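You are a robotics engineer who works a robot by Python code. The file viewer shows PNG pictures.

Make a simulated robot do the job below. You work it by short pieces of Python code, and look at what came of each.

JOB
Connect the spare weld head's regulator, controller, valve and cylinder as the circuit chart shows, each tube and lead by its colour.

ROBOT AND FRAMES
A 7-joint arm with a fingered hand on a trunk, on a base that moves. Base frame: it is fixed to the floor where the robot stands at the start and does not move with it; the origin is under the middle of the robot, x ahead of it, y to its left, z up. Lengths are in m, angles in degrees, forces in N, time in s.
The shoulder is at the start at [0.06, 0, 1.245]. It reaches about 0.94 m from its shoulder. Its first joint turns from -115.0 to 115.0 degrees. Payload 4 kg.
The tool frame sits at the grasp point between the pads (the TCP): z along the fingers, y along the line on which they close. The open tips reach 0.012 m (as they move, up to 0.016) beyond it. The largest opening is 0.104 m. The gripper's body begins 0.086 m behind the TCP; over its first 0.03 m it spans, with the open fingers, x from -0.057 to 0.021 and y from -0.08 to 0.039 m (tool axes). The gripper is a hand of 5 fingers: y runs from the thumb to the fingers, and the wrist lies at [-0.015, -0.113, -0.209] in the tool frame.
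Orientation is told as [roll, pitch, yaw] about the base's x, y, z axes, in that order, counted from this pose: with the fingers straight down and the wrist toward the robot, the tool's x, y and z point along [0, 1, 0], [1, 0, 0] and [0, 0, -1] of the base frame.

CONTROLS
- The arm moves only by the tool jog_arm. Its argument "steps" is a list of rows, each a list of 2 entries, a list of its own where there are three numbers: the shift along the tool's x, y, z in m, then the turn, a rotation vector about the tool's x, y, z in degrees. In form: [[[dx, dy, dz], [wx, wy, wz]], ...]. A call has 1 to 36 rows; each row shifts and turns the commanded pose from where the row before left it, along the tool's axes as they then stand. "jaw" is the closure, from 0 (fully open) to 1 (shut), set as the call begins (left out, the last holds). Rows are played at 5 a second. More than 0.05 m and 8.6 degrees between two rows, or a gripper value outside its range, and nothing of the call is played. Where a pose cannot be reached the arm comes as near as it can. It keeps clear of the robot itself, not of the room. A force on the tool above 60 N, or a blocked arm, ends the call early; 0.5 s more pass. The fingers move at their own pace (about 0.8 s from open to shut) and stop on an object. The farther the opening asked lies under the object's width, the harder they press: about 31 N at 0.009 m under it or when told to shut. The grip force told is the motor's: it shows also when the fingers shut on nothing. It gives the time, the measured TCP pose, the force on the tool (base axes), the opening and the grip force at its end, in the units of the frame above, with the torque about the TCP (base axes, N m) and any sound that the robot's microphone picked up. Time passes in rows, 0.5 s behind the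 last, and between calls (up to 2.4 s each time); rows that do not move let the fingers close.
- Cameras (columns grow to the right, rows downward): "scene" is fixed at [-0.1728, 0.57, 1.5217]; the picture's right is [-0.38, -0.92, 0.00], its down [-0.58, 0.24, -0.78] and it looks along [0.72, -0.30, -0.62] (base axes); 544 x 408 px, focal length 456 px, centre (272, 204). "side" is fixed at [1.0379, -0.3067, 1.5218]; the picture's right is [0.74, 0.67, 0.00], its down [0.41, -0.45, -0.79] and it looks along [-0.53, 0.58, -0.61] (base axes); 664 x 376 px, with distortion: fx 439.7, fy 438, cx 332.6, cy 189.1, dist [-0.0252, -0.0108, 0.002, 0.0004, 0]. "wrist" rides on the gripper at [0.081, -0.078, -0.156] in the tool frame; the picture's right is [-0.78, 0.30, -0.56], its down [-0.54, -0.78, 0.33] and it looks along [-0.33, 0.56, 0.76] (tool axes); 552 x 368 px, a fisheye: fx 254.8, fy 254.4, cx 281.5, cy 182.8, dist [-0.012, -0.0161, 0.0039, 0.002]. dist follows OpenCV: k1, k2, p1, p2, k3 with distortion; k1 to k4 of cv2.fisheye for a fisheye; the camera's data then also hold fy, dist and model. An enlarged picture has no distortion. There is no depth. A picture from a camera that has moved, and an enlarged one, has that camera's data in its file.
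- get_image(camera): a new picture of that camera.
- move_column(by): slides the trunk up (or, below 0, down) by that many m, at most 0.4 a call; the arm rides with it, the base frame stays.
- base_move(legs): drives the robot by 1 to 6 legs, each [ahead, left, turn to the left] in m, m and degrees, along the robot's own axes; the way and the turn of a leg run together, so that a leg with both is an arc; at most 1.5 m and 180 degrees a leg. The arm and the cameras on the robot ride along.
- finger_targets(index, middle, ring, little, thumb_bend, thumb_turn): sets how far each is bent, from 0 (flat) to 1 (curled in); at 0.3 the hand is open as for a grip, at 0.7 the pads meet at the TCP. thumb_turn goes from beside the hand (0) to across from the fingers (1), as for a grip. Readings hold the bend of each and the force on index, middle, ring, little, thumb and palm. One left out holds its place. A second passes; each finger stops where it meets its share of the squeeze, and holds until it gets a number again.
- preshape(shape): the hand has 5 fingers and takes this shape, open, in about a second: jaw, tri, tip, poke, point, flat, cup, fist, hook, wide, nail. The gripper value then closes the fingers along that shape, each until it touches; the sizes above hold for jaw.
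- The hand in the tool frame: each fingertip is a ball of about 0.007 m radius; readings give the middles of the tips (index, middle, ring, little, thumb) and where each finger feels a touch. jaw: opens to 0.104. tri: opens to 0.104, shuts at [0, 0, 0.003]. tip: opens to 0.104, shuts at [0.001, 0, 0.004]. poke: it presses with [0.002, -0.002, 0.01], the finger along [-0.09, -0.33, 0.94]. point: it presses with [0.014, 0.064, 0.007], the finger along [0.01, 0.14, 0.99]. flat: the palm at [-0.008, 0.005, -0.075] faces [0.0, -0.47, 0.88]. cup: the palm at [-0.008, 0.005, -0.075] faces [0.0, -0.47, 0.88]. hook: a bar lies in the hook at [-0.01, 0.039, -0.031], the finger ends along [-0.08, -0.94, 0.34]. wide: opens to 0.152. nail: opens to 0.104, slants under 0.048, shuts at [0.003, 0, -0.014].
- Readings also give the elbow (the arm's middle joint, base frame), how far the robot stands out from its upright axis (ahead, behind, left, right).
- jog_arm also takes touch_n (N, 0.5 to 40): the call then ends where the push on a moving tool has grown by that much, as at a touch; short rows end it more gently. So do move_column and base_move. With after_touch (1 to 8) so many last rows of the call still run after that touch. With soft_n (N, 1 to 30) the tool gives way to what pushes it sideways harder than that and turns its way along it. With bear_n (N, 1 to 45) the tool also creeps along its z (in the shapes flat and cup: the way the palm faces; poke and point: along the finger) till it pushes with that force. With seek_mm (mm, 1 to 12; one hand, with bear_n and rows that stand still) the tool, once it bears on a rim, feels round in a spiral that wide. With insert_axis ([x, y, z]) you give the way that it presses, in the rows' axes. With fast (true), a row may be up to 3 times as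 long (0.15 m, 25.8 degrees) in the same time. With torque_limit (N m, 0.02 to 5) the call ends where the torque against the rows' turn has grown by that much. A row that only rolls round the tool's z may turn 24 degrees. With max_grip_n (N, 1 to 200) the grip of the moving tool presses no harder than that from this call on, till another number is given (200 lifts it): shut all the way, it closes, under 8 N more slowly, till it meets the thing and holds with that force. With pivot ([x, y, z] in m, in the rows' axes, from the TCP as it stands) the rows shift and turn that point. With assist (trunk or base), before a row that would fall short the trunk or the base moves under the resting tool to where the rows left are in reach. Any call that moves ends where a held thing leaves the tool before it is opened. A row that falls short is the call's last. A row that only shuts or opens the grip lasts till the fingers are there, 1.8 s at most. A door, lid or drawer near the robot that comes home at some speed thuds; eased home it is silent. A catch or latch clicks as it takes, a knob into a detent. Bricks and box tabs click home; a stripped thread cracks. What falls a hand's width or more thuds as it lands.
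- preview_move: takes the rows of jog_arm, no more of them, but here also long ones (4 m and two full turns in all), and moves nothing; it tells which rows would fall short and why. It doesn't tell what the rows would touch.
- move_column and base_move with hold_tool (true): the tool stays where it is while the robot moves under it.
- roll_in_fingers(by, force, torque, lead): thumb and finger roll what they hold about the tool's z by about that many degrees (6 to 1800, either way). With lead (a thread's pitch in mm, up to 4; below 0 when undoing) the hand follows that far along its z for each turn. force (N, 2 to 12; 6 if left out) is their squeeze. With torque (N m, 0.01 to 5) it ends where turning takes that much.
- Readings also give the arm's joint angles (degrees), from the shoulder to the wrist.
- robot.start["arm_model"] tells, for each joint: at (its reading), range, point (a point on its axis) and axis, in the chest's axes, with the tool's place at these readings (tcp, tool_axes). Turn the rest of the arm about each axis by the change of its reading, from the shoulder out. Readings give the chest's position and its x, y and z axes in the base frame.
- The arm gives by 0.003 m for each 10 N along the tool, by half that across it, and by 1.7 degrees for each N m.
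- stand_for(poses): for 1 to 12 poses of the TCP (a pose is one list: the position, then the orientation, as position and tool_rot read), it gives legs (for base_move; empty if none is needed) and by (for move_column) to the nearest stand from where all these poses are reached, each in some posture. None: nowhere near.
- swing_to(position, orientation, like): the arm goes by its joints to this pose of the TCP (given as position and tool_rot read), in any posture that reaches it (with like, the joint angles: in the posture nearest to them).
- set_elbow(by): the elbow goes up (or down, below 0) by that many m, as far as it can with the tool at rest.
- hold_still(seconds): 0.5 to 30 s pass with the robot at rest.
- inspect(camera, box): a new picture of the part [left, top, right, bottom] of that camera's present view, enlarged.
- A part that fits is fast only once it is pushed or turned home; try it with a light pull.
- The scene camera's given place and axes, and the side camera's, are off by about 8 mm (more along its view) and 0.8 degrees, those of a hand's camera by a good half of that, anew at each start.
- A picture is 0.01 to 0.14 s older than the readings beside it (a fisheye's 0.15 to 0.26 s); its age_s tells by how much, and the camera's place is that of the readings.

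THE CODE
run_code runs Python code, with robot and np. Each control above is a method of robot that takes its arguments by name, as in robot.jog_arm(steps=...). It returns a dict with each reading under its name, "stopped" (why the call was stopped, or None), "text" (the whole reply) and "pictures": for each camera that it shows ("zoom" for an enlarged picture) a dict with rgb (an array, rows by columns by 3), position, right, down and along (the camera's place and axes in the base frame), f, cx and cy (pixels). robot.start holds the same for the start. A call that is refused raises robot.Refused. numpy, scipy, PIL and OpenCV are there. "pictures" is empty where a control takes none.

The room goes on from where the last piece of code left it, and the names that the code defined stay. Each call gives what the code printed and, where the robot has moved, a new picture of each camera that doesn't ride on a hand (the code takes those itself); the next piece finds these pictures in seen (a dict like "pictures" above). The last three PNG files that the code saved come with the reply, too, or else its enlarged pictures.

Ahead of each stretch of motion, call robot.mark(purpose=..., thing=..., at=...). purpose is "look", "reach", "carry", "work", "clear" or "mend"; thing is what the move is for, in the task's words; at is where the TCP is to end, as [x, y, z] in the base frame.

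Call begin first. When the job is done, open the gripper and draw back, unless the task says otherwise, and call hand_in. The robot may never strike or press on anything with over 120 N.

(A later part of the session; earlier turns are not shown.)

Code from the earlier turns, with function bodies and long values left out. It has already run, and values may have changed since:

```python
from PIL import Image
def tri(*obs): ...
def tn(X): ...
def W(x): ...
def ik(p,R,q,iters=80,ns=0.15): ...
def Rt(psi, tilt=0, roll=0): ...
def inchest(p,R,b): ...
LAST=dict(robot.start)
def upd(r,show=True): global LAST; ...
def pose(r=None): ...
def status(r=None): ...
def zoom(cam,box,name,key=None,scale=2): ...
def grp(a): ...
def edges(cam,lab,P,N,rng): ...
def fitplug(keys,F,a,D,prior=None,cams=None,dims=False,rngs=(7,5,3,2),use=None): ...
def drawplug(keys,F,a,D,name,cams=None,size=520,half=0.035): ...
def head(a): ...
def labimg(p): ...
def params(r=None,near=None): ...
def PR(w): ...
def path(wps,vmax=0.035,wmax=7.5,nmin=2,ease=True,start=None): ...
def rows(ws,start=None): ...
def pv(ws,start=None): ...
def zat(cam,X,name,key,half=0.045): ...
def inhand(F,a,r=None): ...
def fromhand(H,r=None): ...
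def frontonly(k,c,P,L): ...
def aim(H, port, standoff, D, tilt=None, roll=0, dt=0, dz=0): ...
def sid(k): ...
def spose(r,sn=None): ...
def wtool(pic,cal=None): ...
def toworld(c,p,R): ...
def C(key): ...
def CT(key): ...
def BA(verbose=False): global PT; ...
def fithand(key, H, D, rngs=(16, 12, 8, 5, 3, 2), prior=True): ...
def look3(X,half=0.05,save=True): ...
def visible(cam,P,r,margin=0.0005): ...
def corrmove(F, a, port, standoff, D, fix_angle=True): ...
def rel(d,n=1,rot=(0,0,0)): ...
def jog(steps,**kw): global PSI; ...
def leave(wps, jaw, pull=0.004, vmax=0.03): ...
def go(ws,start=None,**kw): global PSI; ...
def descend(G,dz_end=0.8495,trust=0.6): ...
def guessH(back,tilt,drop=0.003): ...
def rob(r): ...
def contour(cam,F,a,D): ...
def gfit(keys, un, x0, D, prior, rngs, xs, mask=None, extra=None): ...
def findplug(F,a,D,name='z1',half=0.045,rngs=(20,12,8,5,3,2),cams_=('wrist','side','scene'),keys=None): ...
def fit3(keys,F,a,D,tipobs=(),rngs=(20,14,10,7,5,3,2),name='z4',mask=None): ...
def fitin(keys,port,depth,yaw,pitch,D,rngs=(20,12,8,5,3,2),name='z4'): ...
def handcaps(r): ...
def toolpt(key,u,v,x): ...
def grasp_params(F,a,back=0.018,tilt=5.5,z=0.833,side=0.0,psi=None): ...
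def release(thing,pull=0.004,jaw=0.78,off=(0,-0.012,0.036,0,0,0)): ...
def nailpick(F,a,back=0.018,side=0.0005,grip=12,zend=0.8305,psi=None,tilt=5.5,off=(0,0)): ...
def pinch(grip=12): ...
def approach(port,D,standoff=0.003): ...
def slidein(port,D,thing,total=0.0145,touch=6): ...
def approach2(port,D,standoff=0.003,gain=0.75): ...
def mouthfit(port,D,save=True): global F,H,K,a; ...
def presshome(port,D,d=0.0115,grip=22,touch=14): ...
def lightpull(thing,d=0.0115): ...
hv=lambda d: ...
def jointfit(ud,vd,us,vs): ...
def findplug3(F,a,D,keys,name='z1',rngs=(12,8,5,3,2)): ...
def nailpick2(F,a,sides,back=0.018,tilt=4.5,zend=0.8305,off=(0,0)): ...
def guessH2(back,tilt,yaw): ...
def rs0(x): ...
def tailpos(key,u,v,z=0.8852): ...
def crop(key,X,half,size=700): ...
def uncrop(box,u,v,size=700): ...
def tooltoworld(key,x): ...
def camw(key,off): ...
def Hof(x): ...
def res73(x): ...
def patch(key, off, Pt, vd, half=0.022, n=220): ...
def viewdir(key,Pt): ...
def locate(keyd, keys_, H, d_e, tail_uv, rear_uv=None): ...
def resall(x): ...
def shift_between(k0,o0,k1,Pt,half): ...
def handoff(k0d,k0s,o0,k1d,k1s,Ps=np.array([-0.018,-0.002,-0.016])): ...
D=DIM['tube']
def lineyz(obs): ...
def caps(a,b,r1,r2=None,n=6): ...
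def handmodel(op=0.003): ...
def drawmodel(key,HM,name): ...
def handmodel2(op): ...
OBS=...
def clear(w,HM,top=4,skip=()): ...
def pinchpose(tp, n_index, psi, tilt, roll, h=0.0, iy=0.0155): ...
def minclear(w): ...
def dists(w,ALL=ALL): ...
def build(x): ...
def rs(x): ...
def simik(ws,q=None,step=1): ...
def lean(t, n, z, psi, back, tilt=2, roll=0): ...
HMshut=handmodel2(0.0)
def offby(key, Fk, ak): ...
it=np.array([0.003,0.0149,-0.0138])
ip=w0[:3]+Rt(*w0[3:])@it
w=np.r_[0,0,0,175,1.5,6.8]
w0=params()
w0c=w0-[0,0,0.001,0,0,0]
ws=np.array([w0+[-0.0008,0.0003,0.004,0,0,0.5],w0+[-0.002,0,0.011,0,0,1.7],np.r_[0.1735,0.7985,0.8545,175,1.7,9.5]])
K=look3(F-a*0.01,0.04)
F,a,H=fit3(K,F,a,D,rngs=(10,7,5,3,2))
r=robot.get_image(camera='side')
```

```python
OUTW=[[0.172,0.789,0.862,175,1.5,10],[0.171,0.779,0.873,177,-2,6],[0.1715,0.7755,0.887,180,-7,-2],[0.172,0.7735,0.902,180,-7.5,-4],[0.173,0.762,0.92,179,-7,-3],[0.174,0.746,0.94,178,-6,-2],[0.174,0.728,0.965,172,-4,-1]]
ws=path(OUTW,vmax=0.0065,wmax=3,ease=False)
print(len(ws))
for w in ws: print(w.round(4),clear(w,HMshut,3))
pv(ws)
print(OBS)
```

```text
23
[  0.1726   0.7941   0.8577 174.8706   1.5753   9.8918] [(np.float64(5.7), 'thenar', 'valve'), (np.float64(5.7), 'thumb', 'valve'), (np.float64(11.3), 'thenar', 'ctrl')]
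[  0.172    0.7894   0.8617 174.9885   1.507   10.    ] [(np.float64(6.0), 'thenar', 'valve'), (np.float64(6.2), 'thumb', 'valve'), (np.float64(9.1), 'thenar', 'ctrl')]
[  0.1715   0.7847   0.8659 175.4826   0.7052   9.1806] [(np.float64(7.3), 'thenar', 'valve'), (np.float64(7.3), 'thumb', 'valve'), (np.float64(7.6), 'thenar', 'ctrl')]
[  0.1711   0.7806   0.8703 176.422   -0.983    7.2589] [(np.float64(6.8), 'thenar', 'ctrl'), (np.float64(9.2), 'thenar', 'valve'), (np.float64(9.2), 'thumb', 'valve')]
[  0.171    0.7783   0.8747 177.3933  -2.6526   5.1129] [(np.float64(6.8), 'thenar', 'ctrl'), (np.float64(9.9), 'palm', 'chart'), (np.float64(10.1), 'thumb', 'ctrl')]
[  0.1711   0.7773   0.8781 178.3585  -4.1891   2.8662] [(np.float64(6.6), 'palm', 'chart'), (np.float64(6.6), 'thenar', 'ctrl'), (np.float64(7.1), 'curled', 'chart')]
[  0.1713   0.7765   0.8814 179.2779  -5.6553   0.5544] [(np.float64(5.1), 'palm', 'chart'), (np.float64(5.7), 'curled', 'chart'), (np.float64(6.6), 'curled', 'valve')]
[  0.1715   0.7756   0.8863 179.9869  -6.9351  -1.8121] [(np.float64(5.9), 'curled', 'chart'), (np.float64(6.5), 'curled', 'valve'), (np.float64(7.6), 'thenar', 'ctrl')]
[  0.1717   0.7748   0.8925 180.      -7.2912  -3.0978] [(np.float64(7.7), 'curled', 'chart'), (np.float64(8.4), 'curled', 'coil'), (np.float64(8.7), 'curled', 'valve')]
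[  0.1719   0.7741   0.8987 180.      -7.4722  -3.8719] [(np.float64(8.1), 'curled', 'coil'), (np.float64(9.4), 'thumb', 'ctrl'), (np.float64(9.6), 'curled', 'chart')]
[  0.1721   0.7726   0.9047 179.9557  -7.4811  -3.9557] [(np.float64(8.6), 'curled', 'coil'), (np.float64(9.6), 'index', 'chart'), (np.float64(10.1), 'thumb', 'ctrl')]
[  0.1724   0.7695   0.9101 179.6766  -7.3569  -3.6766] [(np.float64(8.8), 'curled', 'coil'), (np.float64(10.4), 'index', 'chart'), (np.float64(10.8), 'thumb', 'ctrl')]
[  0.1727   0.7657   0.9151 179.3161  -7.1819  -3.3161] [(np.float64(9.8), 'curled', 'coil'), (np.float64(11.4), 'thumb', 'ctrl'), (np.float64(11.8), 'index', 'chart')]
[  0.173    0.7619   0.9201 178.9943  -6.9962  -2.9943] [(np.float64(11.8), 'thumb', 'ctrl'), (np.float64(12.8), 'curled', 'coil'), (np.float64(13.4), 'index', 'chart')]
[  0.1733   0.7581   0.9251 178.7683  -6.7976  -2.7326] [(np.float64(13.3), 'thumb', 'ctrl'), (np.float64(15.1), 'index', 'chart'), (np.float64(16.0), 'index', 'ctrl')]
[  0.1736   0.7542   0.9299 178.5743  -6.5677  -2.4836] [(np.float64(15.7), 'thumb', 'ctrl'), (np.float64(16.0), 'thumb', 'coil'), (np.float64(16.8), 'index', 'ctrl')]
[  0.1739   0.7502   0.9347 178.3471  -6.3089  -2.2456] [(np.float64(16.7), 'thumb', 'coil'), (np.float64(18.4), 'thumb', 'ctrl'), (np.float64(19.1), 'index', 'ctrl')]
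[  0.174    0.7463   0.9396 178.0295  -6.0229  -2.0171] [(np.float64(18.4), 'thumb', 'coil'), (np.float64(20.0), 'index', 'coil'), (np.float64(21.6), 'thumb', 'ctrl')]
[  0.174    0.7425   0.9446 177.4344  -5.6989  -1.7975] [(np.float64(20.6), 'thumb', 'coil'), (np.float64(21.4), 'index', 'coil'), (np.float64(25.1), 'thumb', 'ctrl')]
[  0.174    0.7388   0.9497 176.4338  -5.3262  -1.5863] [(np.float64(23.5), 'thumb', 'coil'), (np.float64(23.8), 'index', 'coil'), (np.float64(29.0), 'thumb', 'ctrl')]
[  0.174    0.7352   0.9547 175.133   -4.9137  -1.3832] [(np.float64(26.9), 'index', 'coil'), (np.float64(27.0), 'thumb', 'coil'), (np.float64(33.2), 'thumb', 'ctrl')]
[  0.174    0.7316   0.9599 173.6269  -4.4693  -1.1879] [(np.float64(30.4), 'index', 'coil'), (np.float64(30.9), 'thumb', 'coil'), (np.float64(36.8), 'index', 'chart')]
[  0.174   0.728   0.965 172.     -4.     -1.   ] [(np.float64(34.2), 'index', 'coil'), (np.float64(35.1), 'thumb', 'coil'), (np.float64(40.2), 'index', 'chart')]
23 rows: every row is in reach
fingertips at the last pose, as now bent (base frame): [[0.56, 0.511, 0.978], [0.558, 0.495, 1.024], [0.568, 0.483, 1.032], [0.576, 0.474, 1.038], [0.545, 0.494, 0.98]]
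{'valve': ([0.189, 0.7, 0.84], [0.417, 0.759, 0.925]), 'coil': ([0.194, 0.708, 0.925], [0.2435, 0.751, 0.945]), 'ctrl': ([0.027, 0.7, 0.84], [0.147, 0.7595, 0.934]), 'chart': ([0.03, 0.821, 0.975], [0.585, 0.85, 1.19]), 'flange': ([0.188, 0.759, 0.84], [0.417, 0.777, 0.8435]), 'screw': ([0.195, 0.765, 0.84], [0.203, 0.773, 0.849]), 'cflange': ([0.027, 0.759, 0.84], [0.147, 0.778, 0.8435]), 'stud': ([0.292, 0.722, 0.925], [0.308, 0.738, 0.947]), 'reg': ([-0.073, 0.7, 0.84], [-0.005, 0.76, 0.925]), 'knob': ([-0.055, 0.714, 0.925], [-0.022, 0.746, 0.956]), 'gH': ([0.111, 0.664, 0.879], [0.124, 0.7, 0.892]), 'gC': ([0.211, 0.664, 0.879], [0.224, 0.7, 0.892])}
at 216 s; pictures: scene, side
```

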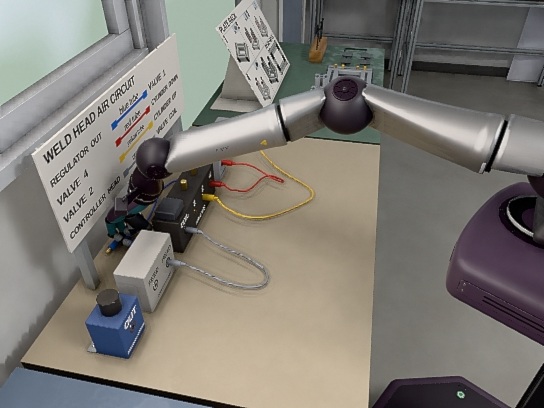

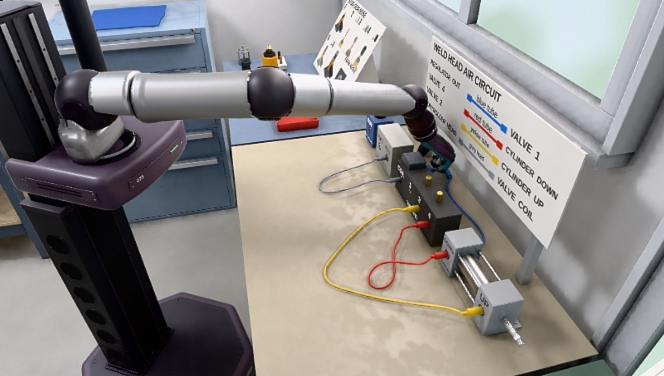

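```python
HMp=dict(HMshut)
HMp['pin']=np.array([np.r_[H[0]+H[1]*s,0.0035] for s in np.linspace(0,0.0125,6)])
HMp['body']=np.array([np.r_[H[0]-H[1]*s,0.007] for s in np.linspace(0.004,0.022,5)]+[np.r_[H[0]-H[1]*s,0.004] for s in (0.028,0.033,0.038)])
for w in ws[8:]: print(w.round(4),[(float(a_),b,c) for a_,b,c in clear(w,HMp,3)])
OUTW=[[0.172,0.789,0.862,175,1.5,10],[0.171,0.779,0.873,177,-2,6],[0.1715,0.7755,0.887,180,-7,-2],[0.1725,0.7740,0.902,179,-7,-4],[0.175,0.769,0.92,176,-4,-4],[0.177,0.758,0.94,174,-1,-4],[0.178,0.742,0.965,172,0,-4]]
ws=path(OUTW,vmax=0.0065,wmax=3,ease=False)
print(len(ws))
for w in ws[6:]: print(w.round(4),[(float(a_),b,c) for a_,b,c in clear(w,HMp,3)])
```

```text
[  0.1717   0.7748   0.8925 180.      -7.2912  -3.0978] [(7.7, 'curled', 'chart'), (8.4, 'curled', 'coil'), (8.7, 'curled', 'valve')]
[  0.1719   0.7741   0.8987 180.      -7.4722  -3.8719] [(8.1, 'curled', 'coil'), (8.3, 'body', 'valve'), (8.8, 'body', 'ctrl')]
[  0.1721   0.7726   0.9047 179.9557  -7.4811  -3.9557] [(6.8, 'body', 'valve'), (7.8, 'body', 'ctrl'), (7.8, 'pin', 'ctrl')]
[  0.1724   0.7695   0.9101 179.6766  -7.3569  -3.6766] [(3.9, 'body', 'valve'), (4.8, 'pin', 'ctrl'), (5.9, 'body', 'ctrl')]
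[  0.1727   0.7657   0.9151 179.3161  -7.1819  -3.3161] [(1.3, 'pin', 'ctrl'), (3.8, 'body', 'valve'), (4.4, 'body', 'ctrl')]
[  0.173    0.7619   0.9201 178.9943  -6.9962  -2.9943] [(-2.3, 'pin', 'ctrl'), (3.8, 'body', 'ctrl'), (4.7, 'body', 'coil')]
[  0.1733   0.7581   0.9251 178.7683  -6.7976  -2.7326] [(-5.9, 'pin', 'ctrl'), (1.1, 'body', 'coil'), (4.1, 'body', 'ctrl')]
[  0.1736   0.7542   0.9299 178.5743  -6.5677  -2.4836] [(-2.3, 'pin', 'ctrl'), (-1.0, 'body', 'coil'), (5.5, 'body', 'ctrl')]
[  0.1739   0.7502   0.9347 178.3471  -6.3089  -2.2456] [(2.7, 'body', 'coil'), (2.7, 'pin', 'ctrl'), (8.3, 'body', 'ctrl')]
[  0.174    0.7463   0.9396 178.0295  -6.0229  -2.0171] [(7.4, 'body', 'coil'), (7.8, 'pin', 'ctrl'), (12.0, 'body', 'ctrl')]
[  0.174    0.7425   0.9446 177.4344  -5.6989  -1.7975] [(12.2, 'body', 'coil'), (12.9, 'pin', 'ctrl'), (16.2, 'body', 'ctrl')]
[  0.174    0.7388   0.9497 176.4338  -5.3262  -1.5863] [(17.1, 'body', 'coil'), (18.2, 'pin', 'ctrl'), (20.8, 'body', 'ctrl')]
[  0.174    0.7352   0.9547 175.133   -4.9137  -1.3832] [(21.7, 'body', 'coil'), (23.5, 'pin', 'ctrl'), (25.6, 'body', 'ctrl')]
[  0.174    0.7316   0.9599 173.6269  -4.4693  -1.1879] [(25.9, 'body', 'coil'), (28.9, 'pin', 'ctrl'), (30.4, 'index', 'coil')]
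[  0.174   0.728   0.965 172.     -4.     -1.   ] [(30.3, 'body', 'coil'), (34.2, 'index', 'coil'), (34.3, 'pin', 'ctrl')]
22
[  0.1712   0.7765   0.8813 179.2491  -5.7599   0.6319] [(5.1, 'palm', 'chart'), (5.8, 'curled', 'chart'), (6.5, 'curled', 'valve')]
[  0.1715   0.7756   0.8861 179.9805  -6.9678  -1.7632] [(5.9, 'curled', 'chart'), (6.5, 'curled', 'valve'), (7.5, 'thenar', 'ctrl')]
[  0.1718   0.7749   0.8923 179.8101  -7.      -3.0784] [(7.5, 'curled', 'chart'), (8.3, 'curled', 'coil'), (8.6, 'curled', 'valve')]
[  0.1722   0.7744   0.8985 179.3192  -7.      -3.8651] [(8.1, 'curled', 'coil'), (8.4, 'body', 'valve'), (9.2, 'curled', 'chart')]
[  0.1728   0.7735   0.9047 178.6752  -6.8651  -4.    ] [(7.3, 'body', 'valve'), (8.4, 'index', 'chart'), (8.8, 'curled', 'coil')]
[  0.1736   0.7721   0.9107 177.6189  -5.8965  -4.    ] [(5.8, 'body', 'valve'), (7.4, 'index', 'chart'), (8.3, 'pin', 'ctrl')]
[  0.1746   0.7702   0.9166 176.5086  -4.6265  -4.    ] [(6.3, 'body', 'valve'), (7.0, 'index', 'chart'), (7.0, 'pin', 'ctrl')]
[  0.1753   0.768    0.9224 175.7063  -3.5976  -4.    ] [(5.2, 'pin', 'ctrl'), (7.0, 'index', 'chart'), (8.5, 'body', 'ctrl')]
[  0.1759   0.7652   0.928  175.1078  -2.6092  -4.    ] [(3.0, 'pin', 'ctrl'), (5.9, 'body', 'coil'), (7.7, 'index', 'chart')]
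[  0.1765   0.762    0.9333 174.5974  -1.727   -4.    ] [(3.4, 'body', 'coil'), (4.5, 'pin', 'ctrl'), (8.8, 'index', 'chart')]
[  0.1769   0.7588   0.9387 174.1196  -1.1009  -4.    ] [(5.1, 'body', 'coil'), (9.4, 'pin', 'ctrl'), (11.7, 'index', 'chart')]
[  0.1772   0.7556   0.944  173.646   -0.7434  -4.    ] [(9.4, 'body', 'coil'), (14.9, 'index', 'chart'), (14.9, 'pin', 'ctrl')]
[  0.1775   0.7523   0.9493 173.198   -0.442   -4.    ] [(14.5, 'body', 'coil'), (18.2, 'index', 'chart'), (20.1, 'thumb', 'coil')]
[  0.1777   0.7489   0.9546 172.7753  -0.2061  -4.    ] [(18.7, 'body', 'coil'), (21.5, 'index', 'chart'), (23.7, 'thumb', 'coil')]
[  0.1779   0.7455   0.9598 172.3764  -0.0538  -4.    ] [(23.3, 'body', 'coil'), (25.0, 'index', 'chart'), (27.7, 'thumb', 'coil')]
[  0.178   0.742   0.965 172.     -0.     -4.   ] [(28.0, 'body', 'coil'), (28.5, 'index', 'chart'), (32.0, 'thumb', 'coil')]
at 216 s; pictures: none, as the robot has not moved
```

```python
OUTW=[[0.172,0.789,0.862,175,1.5,10],[0.171,0.779,0.873,177,-2,6],[0.1715,0.7755,0.887,180,-7,-2],[0.1725,0.7740,0.902,179,-7,-4],[0.175,0.7705,0.92,176,-4,-5],[0.177,0.761,0.94,174,-1,-6],[0.179,0.745,0.965,172,1,-6]]
ws=path(OUTW,vmax=0.0065,wmax=3,ease=False)
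mn=[clear(w,HMp,1)[0] for w in ws]; print([(float(a_),b,c) for a_,b,c in mn])
r=pv(ws)
L1=[lean(0.19,0.725,1.05,172,10),lean(0.24,0.725,1.22,168,22)]
print(L1)
ws2=path(L1,vmax=0.025,wmax=5,start=ws[-1]); print([(float(a_),b,c) for a_,b,c in [clear(w,HMp,1)[0] for w in ws2]])
if min(m[0] for m in mn)>4.5 and 'every row is in reach' in r['text']:
    robot.mark(purpose='carry',thing='blue tube',at=W(aim(H,'OUT',0.012,D)[:3]).round(3).tolist())
    go(ws,touch_n=3,jaw=1.0,max_grip_n=12)
    F,a=fromhand(H); K=look3(F-a*0.01,0.04,save=False); F,a,H=fit3(K,F,a,D,rngs=(10,7,5,3,2))
```

```text
[(5.7, 'thenar', 'valve'), (6.0, 'thenar', 'valve'), (7.3, 'thenar', 'valve'), (6.8, 'thenar', 'ctrl'), (6.8, 'thenar', 'ctrl'), (6.5, 'thenar', 'ctrl'), (5.0, 'palm', 'chart'), (5.9, 'curled', 'chart'), (7.3, 'curled', 'chart'), (8.3, 'curled', 'coil'), (7.4, 'body', 'valve'), (6.2, 'body', 'valve'), (6.5, 'index', 'chart'), (6.1, 'index', 'chart'), (4.9, 'pin', 'ctrl'), (5.3, 'body', 'coil'), (6.2, 'body', 'coil'), (9.8, 'body', 'coil'), (14.4, 'body', 'coil'), (18.5, 'body', 'coil'), (22.9, 'body', 'coil'), (26.9, 'index', 'chart')]
22 rows: every row is in reach
fingertips at the last pose, as now bent (base frame): [[0.573, 0.52, 0.98], [0.572, 0.499, 1.023], [0.582, 0.486, 1.029], [0.59, 0.476, 1.034], [0.558, 0.503, 0.979]]
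[[0.19, 0.725, 1.05, 171.88, 3.41, -9.9], [0.24, 0.725, 1.22, 167.09, 6.8, -21.5]]
[(29.8, 'index', 'chart'), (36.1, 'index', 'chart'), (43.6, 'index', 'chart'), (48.5, 'index', 'chart'), (50.3, 'index', 'chart'), (51.3, 'index', 'chart'), (52.5, 'index', 'chart'), (53.8, 'index', 'chart'), (55.7, 'index', 'chart'), (63.9, 'index', 'chart'), (74.7, 'index', 'chart'), (82.8, 'index', 'chart'), (87.0, 'index', 'chart')]
t=221.7 stopped None | tcp(t,n,z) [0.1795 0.7452 0.9648] xhead 172.3 zaxis [-0.002  0.102 -0.995] | F(tn) [-0.5  0.2  0.2] gap 0.0081 grip 5.2 ff [4.5, 0.1, 0.0, 0.0, 4.4, 0.1] | q [-1.7, 62.4, 49.9, 75.8, 88.0, -34.0, -114.7] chest z 1.1542 {}
    err mm/deg [ 0.5  0.2 -0.2  0.2 -0.1  0.2] tips [0.0049, 0.0101, -0.0122] [0.0022, -0.0137, -0.0148] [[0.0029, 0.0063, -0.012], None, None, None, [0.004, -0.0083, -0.0131]]
F [0.1601 0.745  0.9742] tip [0.1462 0.7464 0.9732] head/pitch (174.5, -3.9) | pose off [-1.5  0.5 -0.8] | H [ 0.0178 -0.002  -0.0102] [ 0.9957 -0.0467  0.0796] grip at 0.0145 off [ 0.0002  0.0001 -0.0022] [46, 24, 42]
at 222 s; pictures: scene, side, z4.png
```

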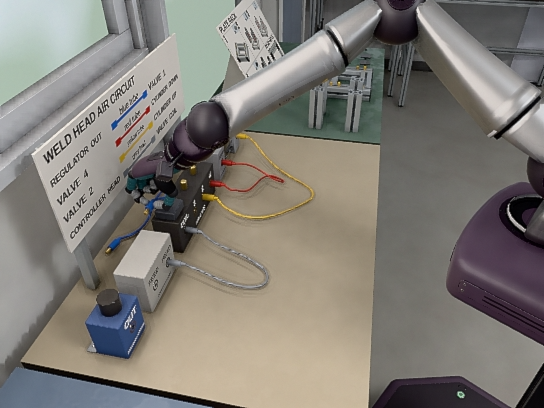

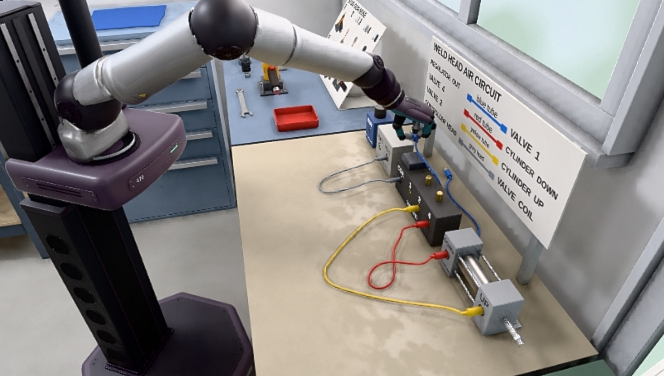

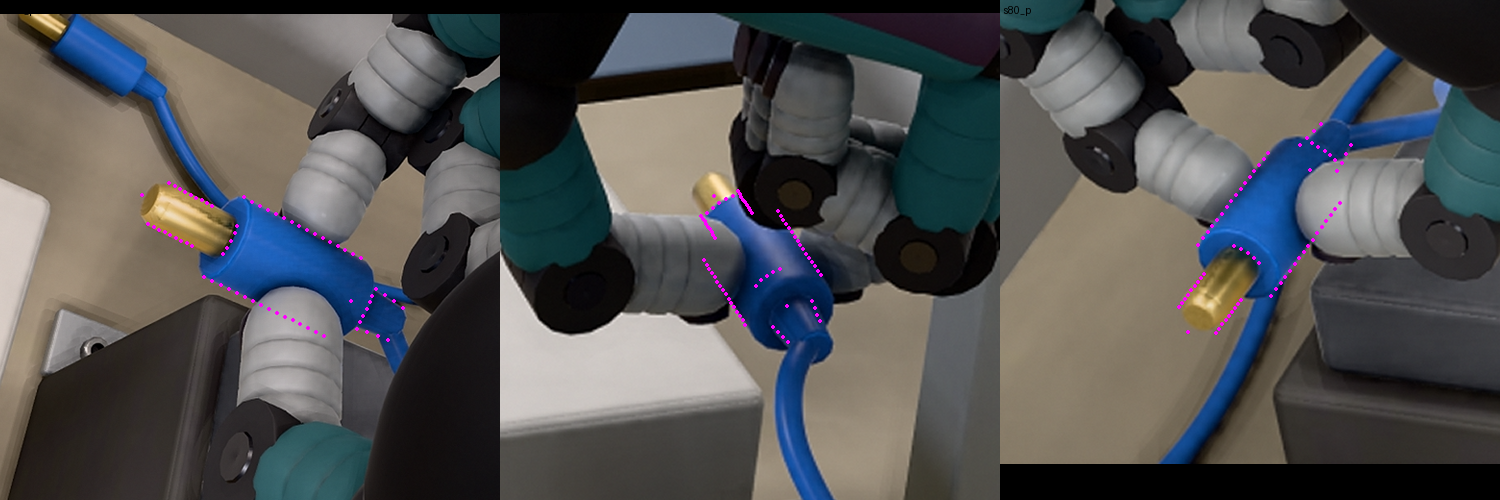

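```python
L1=[lean(0.195,0.728,1.05,171,10),lean(0.24,0.725,1.22,168,22),lean(0.268,0.735,1.42,162,37),lean(0.268,0.74,1.55,160,45)]
ws=path(L1,vmax=0.03,wmax=5); print(min([clear(w,HMp,1)[0] for w in ws])); r=pv(ws)
L2=[lean(0.27,0.62,1.55,155,40), lean(0.275,0.48,1.48,145,30), lean(0.20,0.47,1.30,125,18), lean(0.04,0.49,1.05,105,6), [-0.035,0.60,0.90,90,2,0]]
ws2=path(L2,vmax=0.045,wmax=7,start=ws[-1]); print(len(ws2))
big=np.r_[ws[1::2],ws2[1::2]]; print(len(big)); pv(big)
```

```text
(np.float64(29.6), 'index', 'chart')
22 rows: every row is in reach
fingertips at the last pose, as now bent (base frame): [[0.639, 0.453, 1.568], [0.623, 0.412, 1.587], [0.629, 0.395, 1.587], [0.634, 0.383, 1.585], [0.625, 0.442, 1.553]]
24
23
23 rows: every row is in reach
fingertips at the last pose, as now bent (base frame): [[0.321, 0.512, 0.914], [0.303, 0.506, 0.959], [0.292, 0.494, 0.965], [0.284, 0.485, 0.97], [0.301, 0.523, 0.916]]
at 222 s; pictures: scene, side
```

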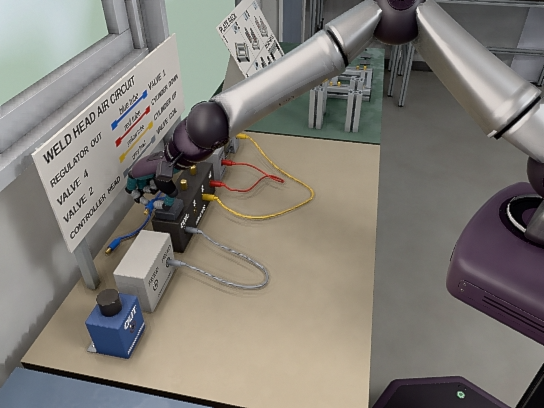

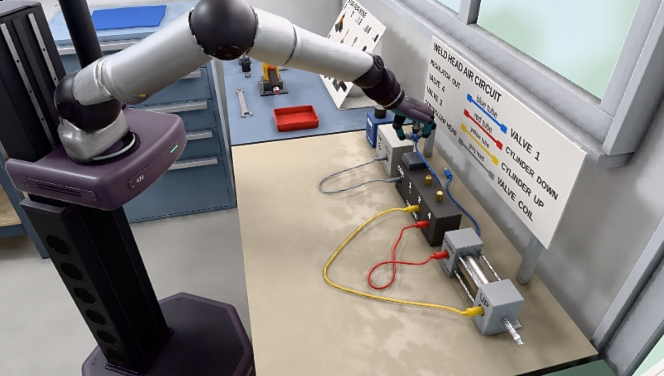

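```python
robot.mark(purpose='carry',thing='blue tube',at=W(ws[-1][:3]).round(3).tolist())
go(ws)
zat('side',W([0.268,0.76,0.97]),'z1','dA',0.12); zat('scene',W([0.268,0.76,0.97]),'z2','sA',0.12)
F,a=fromhand(H); zat('wrist',F,'z3','wA',0.05)
```

```text
t=228.0 stopped None | tcp(t,n,z) [0.2704 0.7378 1.5506] xhead 167.0 zaxis [-0.037  0.718 -0.695] | F(tn) [-0.3 -0.6  0.5] gap 0.008 grip 5.6 ff [4.4, 0.1, 0.1, 0.0, 4.8, 0.0] | q [9.8, 35.3, 76.8, 42.9, 108.7, -44.4, -137.6] chest z 1.1533 {}
    err mm/deg [ 2.4 -2.2  0.6 -0.4  0.6 -0.1] tips [0.0049, 0.0101, -0.0122] [0.0026, -0.014, -0.0157] [[0.0036, 0.005, -0.0117], None, None, None, [0.0029, -0.0086, -0.012]]
at 232 s; pictures: scene, side, z1.png, z2.png, z3.png
```

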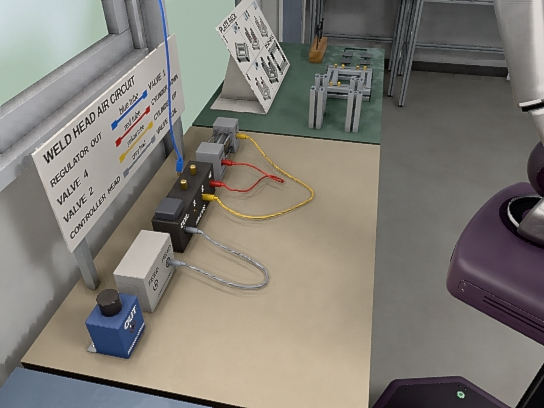

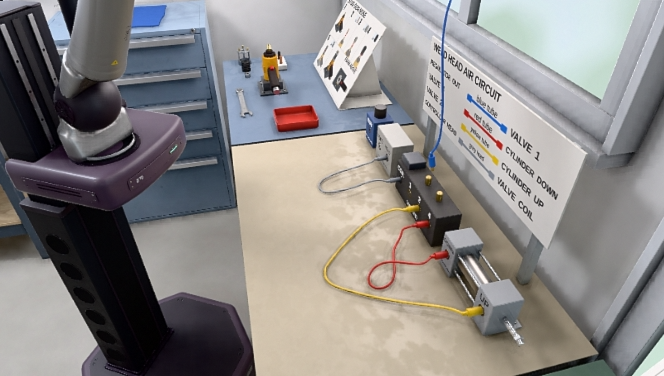

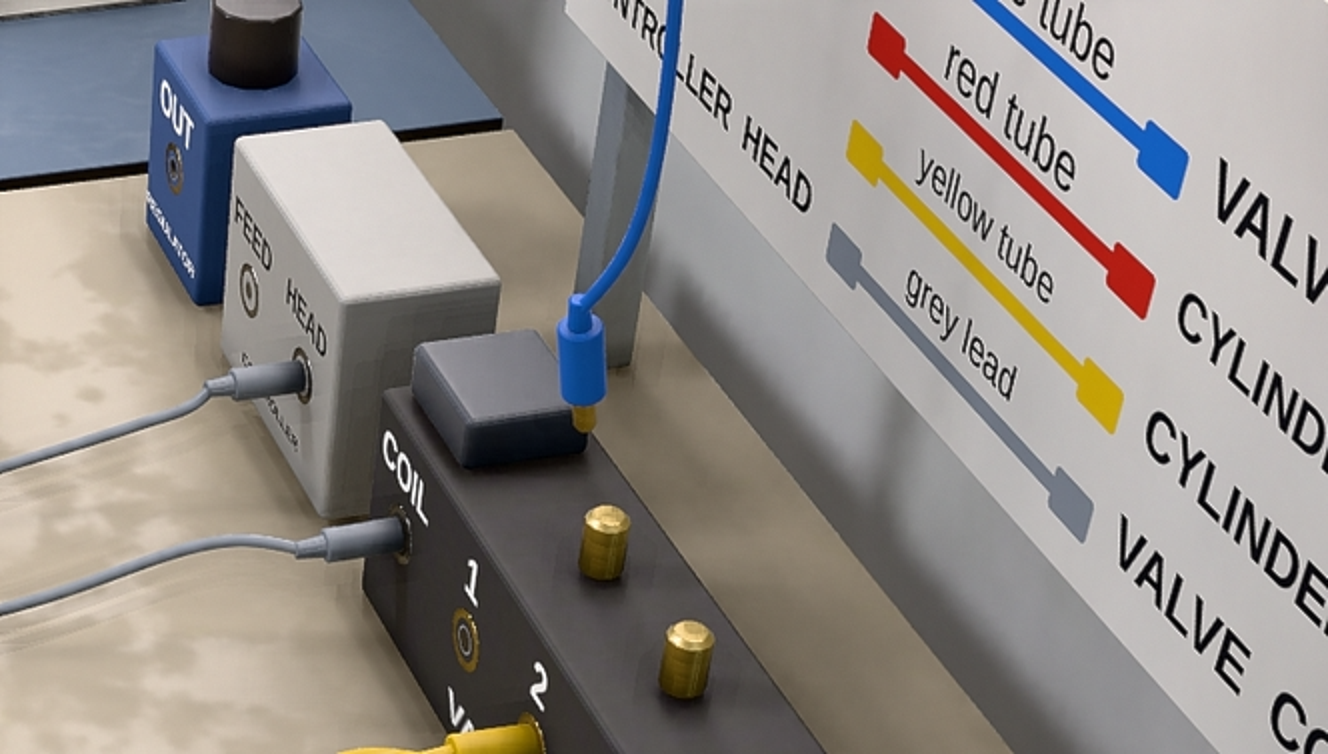

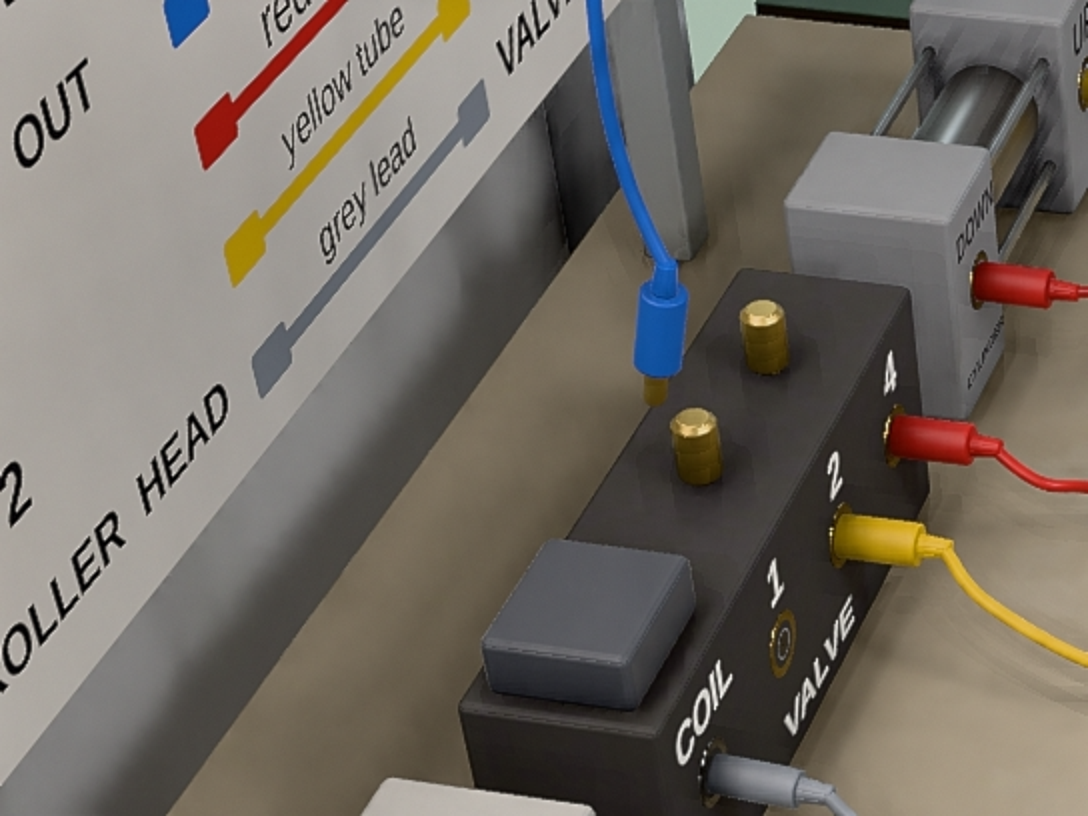

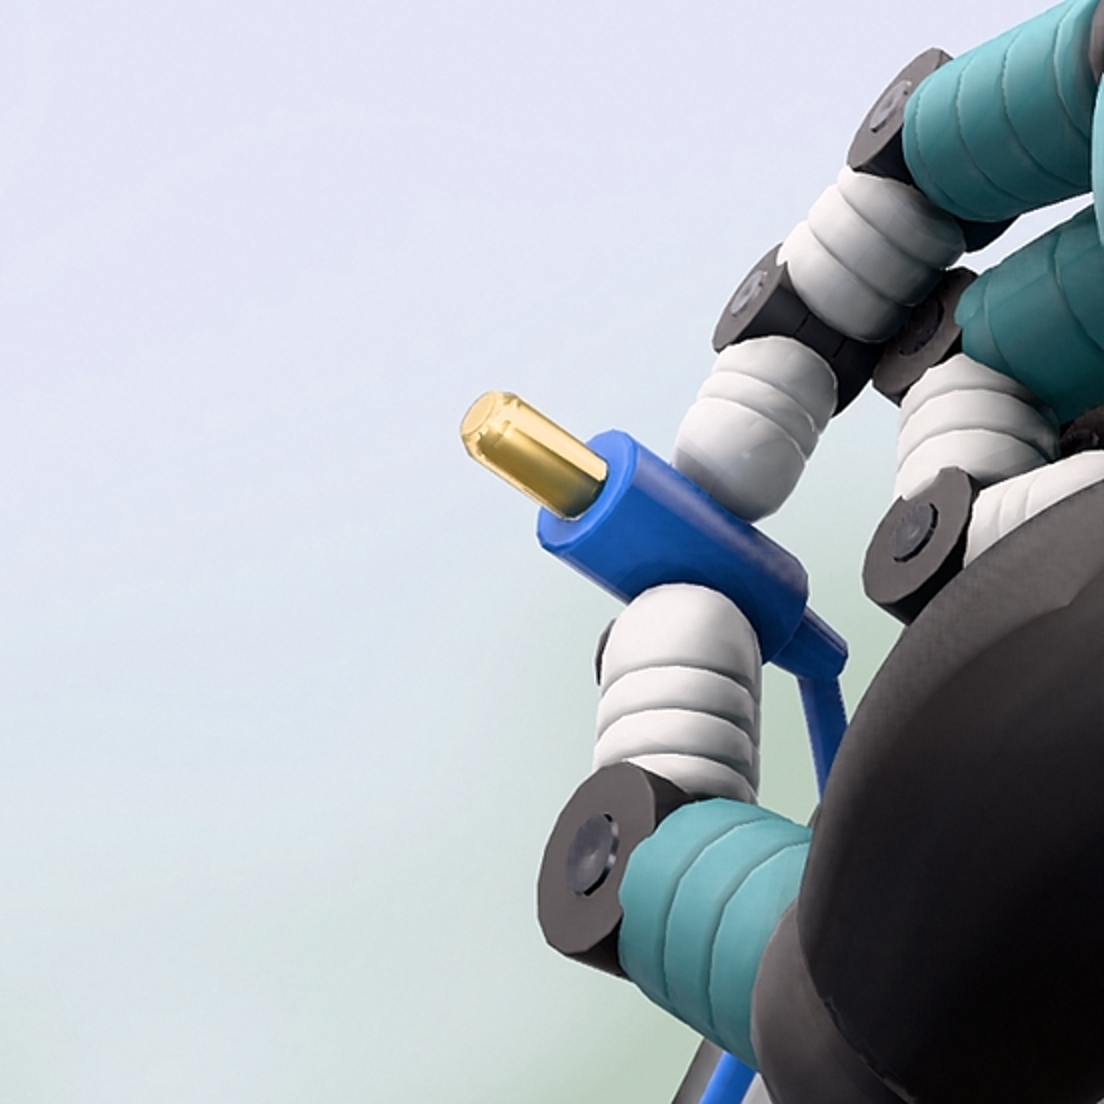

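```python
r=robot.inspect
zat('side',W([0.268,0.76,0.97]),'z1','dA',0.12); zat('scene',W([0.268,0.76,0.97]),'z2','sA',0.12)
```

```text
at 232 s; pictures: z1.png, z2.png
```

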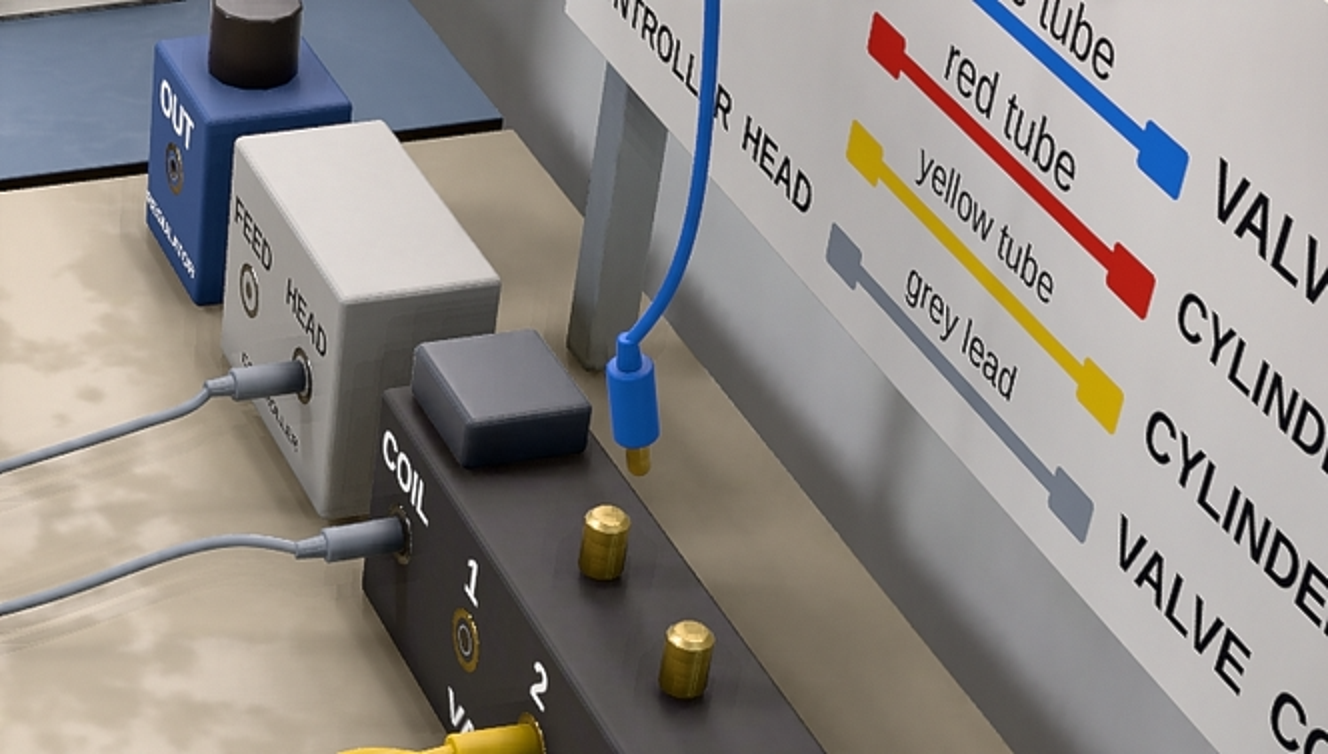

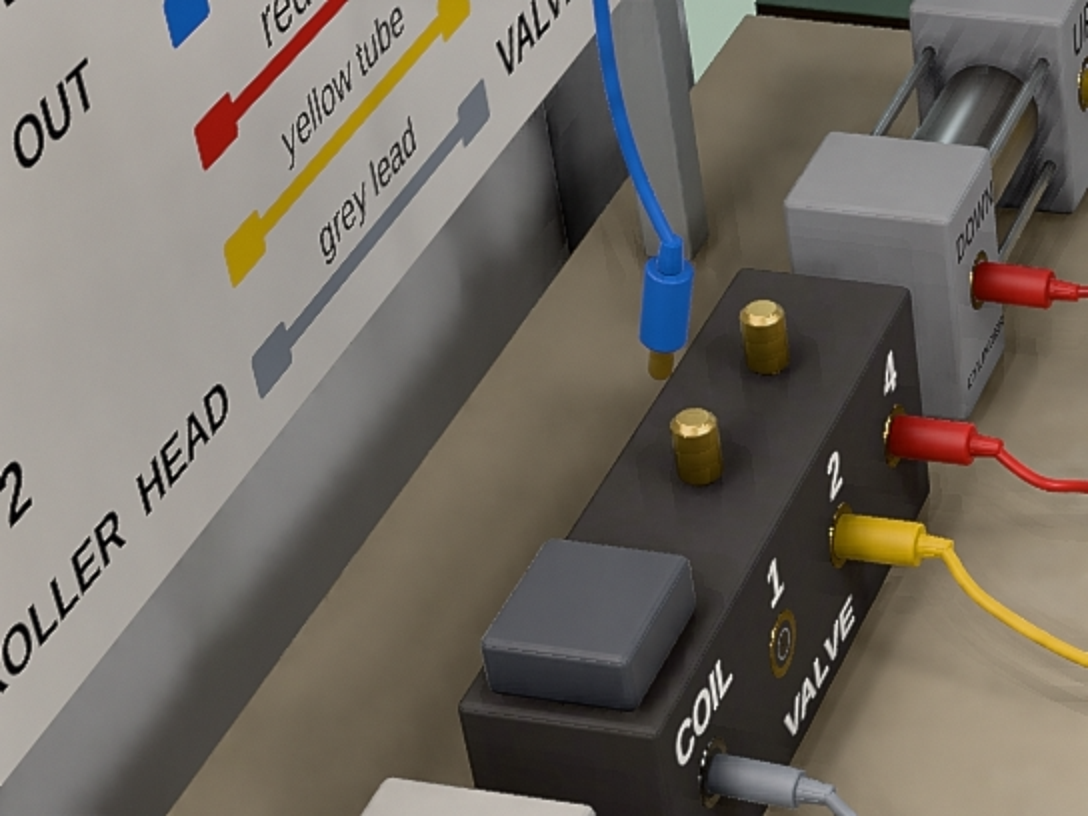

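```python
for nm,o in (('tip',((639,473),(660,378))),('tail',((628,338),(671,240))),('tube',((710,5),(600,5)))):
    X,e=tri((C('dA'),o[0][0]/2,o[0][1]/2),(C('sA'),o[1][0]/2,o[1][1]/2)); print(nm,tn(X),e)
F,a=fromhand(H); zat('wrist',F,None,'wA',0.05)
p,R=pose(); a0=R@np.array([np.cos(-0.2),0,np.sin(-0.2)]); ft=np.array(LAST['fingertips']); mid=(ft[0]+ft[4])/2
F0=p+R@(mid+[0,0,0.002])+a0*0.0145
F,a,H2=fit3(['wA'],F0,a0,D,rngs=(30,20,14,10,7,5,3,2))
```

```text
tip [0.3019 0.7386 0.9604] [0.0, 0.0]
tail [0.3012 0.7282 1.0101] [0.0001, 0.0001]
tube [0.2846 0.7382 1.101 ] [0.0104, 0.0104]
F [0.2529 0.7329 1.5632] tip [0.2401 0.736  1.5677] head/pitch (166.2, 18.9) | pose off [0. 0. 0.] | H [ 0.0187 -0.0009 -0.0116] [ 0.9985  0.0469 -0.0289] grip at 0.0149 off [-0.0001  0.0002 -0.0028] [43]
at 232 s; pictures: z4.png
```

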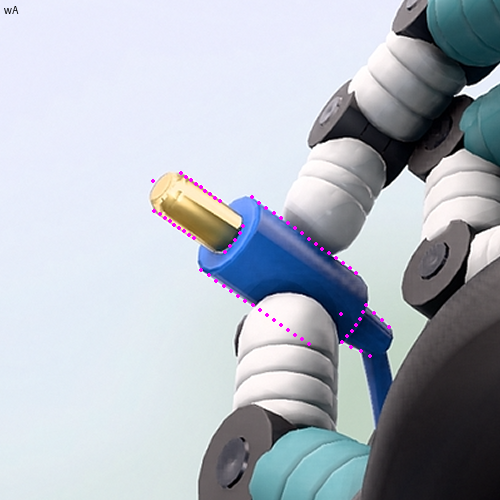

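```python
H=H2
wa=aim(H,'OUT',0.02,D); print(wa)
L2=[lean(0.262,0.63,1.552,160,42), lean(0.262,0.565,1.46,160,33), lean(0.26,0.51,1.39,160,27), lean(0.245,0.44,1.32,158,22), lean(0.15,0.41,1.20,145,14), lean(0.03,0.46,1.06,118,7), list(wa+[0.006,-0.075,0.06,5,0,0]), list(wa)]
ws=path(L2,vmax=0.033,wmax=6); r=pv(ws)
print(simik(ws)[::3].round(0))
print([(float(a_),b,c) for a_,b,c in [clear(w,HMp,1)[0] for w in ws[-6:]]])
```

```text
[-0.0359  0.6472  0.8741 92.6904 -1.6599  0.    ]
34 rows: every row is in reach
fingertips at the last pose, as now bent (base frame): [[0.349, 0.55, 0.886], [0.333, 0.547, 0.931], [0.323, 0.535, 0.939], [0.315, 0.526, 0.944], [0.328, 0.562, 0.888]]
[[  12.   33.   75.   46.  112.  -43. -137.    0.]
 [  39.   19.   85.   62.  132.  -40. -139.    0.]
 [  69.   21.  113.   79.  130.  -42. -136.    0.]
 [  73.   35.  128.   96.  113.  -52. -126.    0.]
 [  75.   47.  139.  111.  105.  -65. -116.    0.]
 [  66.   49.  139.  123.  100.  -77.  -97.    0.]
 [  46.   43.  128.  128.   99.  -87.  -70.    0.]
 [  14.   22.   91.  121.  110.  -76.  -50.    0.]
 [ -25.   35.   55.  107.  111.  -81.  -35.    0.]
 [ -38.   52.   43.   84.  115.  -88.  -35.    0.]
 [ -44.   69.   38.   58.  116.  -92.  -41.    0.]
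 [ -49.   81.   37.   36.  113.  -95.  -49.    0.]]
[(125.4, 'pin', 'reg'), (96.7, 'pin', 'reg'), (70.7, 'pin', 'reg'), (45.3, 'pin', 'reg'), (26.9, 'pin', 'reg'), (18.8, 'pin', 'reg')]
at 232 s; pictures: scene, side
```

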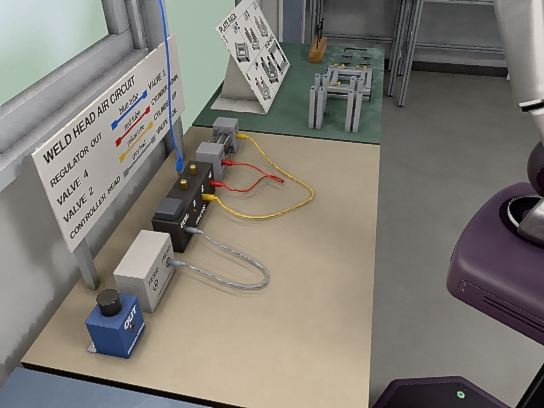

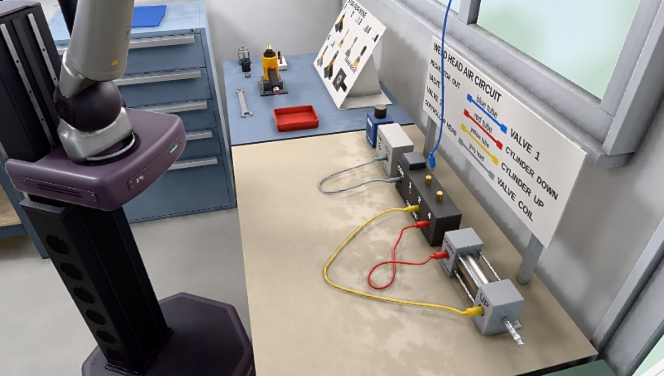

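```python
ext=np.r_[ws[1::2],[wa+[0,0.018,0,0,0,0],wa+[0,0.04,0,0,0,0],wa+[0,0.04,0,-3,7,0]]]
r2=robot.preview_move(steps=rows(ext)); print(r2['text'])
print(simik(ext)[-3:].round(0)); print([ (j['range']) for j in robot.start['arm_model']['joints']] if 'joints' in robot.start['arm_model'] else robot.start['arm_model'])
```

```text
every row is in reach
fingertips at the last pose, as now bent (base frame): [[0.371, 0.581, 0.886], [0.351, 0.574, 0.93], [0.34, 0.562, 0.935], [0.331, 0.553, 0.939], [0.351, 0.594, 0.888]]
[[ -51.   85.   38.   27.  111.  -97.  -54.    0.]
 [ -58.   95.   38.    2.  109. -101.  -67.    9.]
 [ -51.   86.   39.   25.  108.  -94.  -48.    0.]]
{'at': [15.71, 1.4, 9.28, 119.89, 9.79, 22.21, -14.36], 'range': [[-112.0, 112.0], [-18.0, 155.0], [-147.0, 147.0], [2.0, 152.0], [-164.0, 164.0], [-115.0, 115.0], [-172.0, 172.0]], 'point': [[0.0591, -0.0007, -0.0998], [0.059, -0.0007, 0.0002], [0.0614, -0.0015, 0.1051], [0.067, -0.0032, 0.3501], [0.1622, -0.0137, 0.292], [0.3645, -0.0359, 0.1686], [0.4066, -0.0359, 0.1127]], 'axis': [[0.0008, 0.0006, -1.0], [0.2708, 0.9626, 0.0008], [0.0227, -0.0072, 0.9997], [0.1121, 0.9937, 0.0046], [0.85, -0.0935, -0.5185], [0.198, 0.9687, 0.1499], [0.6023, 0.0004, -0.7983]], 'slides': [False, False, False, False, False, False, False], 'tcp': [0.4781, -0.0208, -0.0406], 'tool_axes': [[0.0, 1.0, 0.0006], [1.0, 0.0, 0.0006], [0.0006, 0.0006, -1.0]]}
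at 232 s; pictures: scene, side
```

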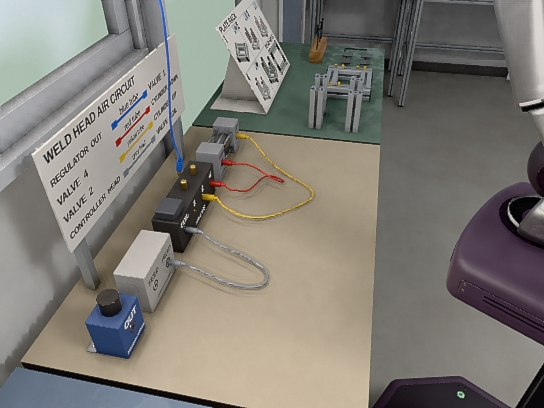

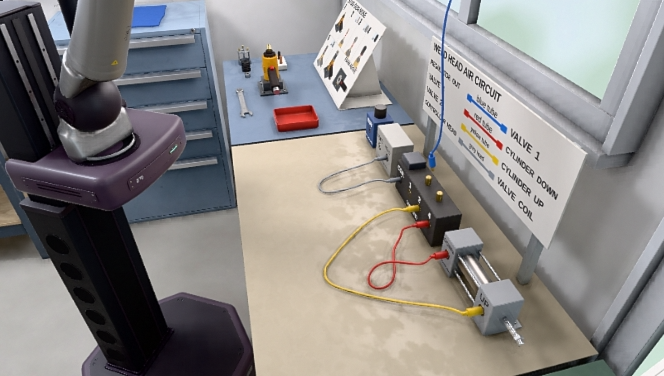

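```python
wa=aim(H,'OUT',0.02,D,roll=10); print(wa)
L2=[lean(0.262,0.63,1.552,160,42), lean(0.262,0.565,1.46,160,33), lean(0.26,0.51,1.39,160,26), lean(0.245,0.445,1.32,158,20), lean(0.15,0.42,1.20,145,11), [0.03,0.465,1.06,118,4,2], list(wa+[0.006,-0.075,0.06,5,1,-2]), list(wa)]
ws=path(L2,vmax=0.033,wmax=6)
ext=np.r_[ws[1::2],[wa+[0,0.018,0,0,0,0],wa+[0,0.04,0,0,0,0]]]
print(simik(ext)[-3:].round(0))
r=pv(ws)
if 'every row is in reach' in r['text']:
    robot.mark(purpose='carry',thing='blue tube',at=W(wa[:3]).round(3).tolist())
    go(ws)
    F,a=fromhand(H); K=look3(F-a*0.005,0.045,save=False); F,a,H=fit3(K,F,a,D,rngs=(30,20,14,10,7,5,3,2))
```

```text
[-0.0379  0.6472  0.8739 92.7319 -1.1851 10.    ]
[[-42.  78.  42.  45. 116. -87. -47.   0.]
 [-44.  81.  42.  37. 115. -89. -51.   0.]
 [-47.  85.  42.  25. 114. -92. -57.   0.]]
34 rows: every row is in reach
fingertips at the last pose, as now bent (base frame): [[0.349, 0.551, 0.884], [0.339, 0.543, 0.931], [0.33, 0.529, 0.939], [0.323, 0.52, 0.944], [0.329, 0.562, 0.89]]
t=240.8 stopped None | tcp(t,n,z) [-0.0365  0.6477  0.874 ] xhead 92.5 zaxis [-0.167 -0.03  -0.985] | F(tn) [-0.1 -0.2 -1. ] gap 0.0068 grip 5.5 ff [5.1, 0.1, 0.0, 0.0, 4.9, 0.1] | q [-39.6, 79.9, 49.8, 45.0, 108.2, -90.6, -45.4] chest z 1.1552 {}
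    err mm/deg [ 1.4  0.5  0.1 -0.4 -0.1 -0.3] tips [0.0036, 0.0096, -0.0131] [0.0045, -0.013, -0.0153] [[0.0017, 0.0049, -0.01], None, None, None, [0.0028, -0.0083, -0.0115]]
F [-0.037   0.6676  0.8825] tip [-0.0374  0.6816  0.8829] head/pitch (91.8, 1.3) | pose off [-0.5 -0.1 -0.4] | H [ 0.0199 -0.0006 -0.0094] [ 0.9989  0.0048 -0.0469] grip at 0.0156 off [-0.0003 -0.0005 -0.0056] [37, 0, 13]
at 241 s; pictures: scene, side, z4.png
```

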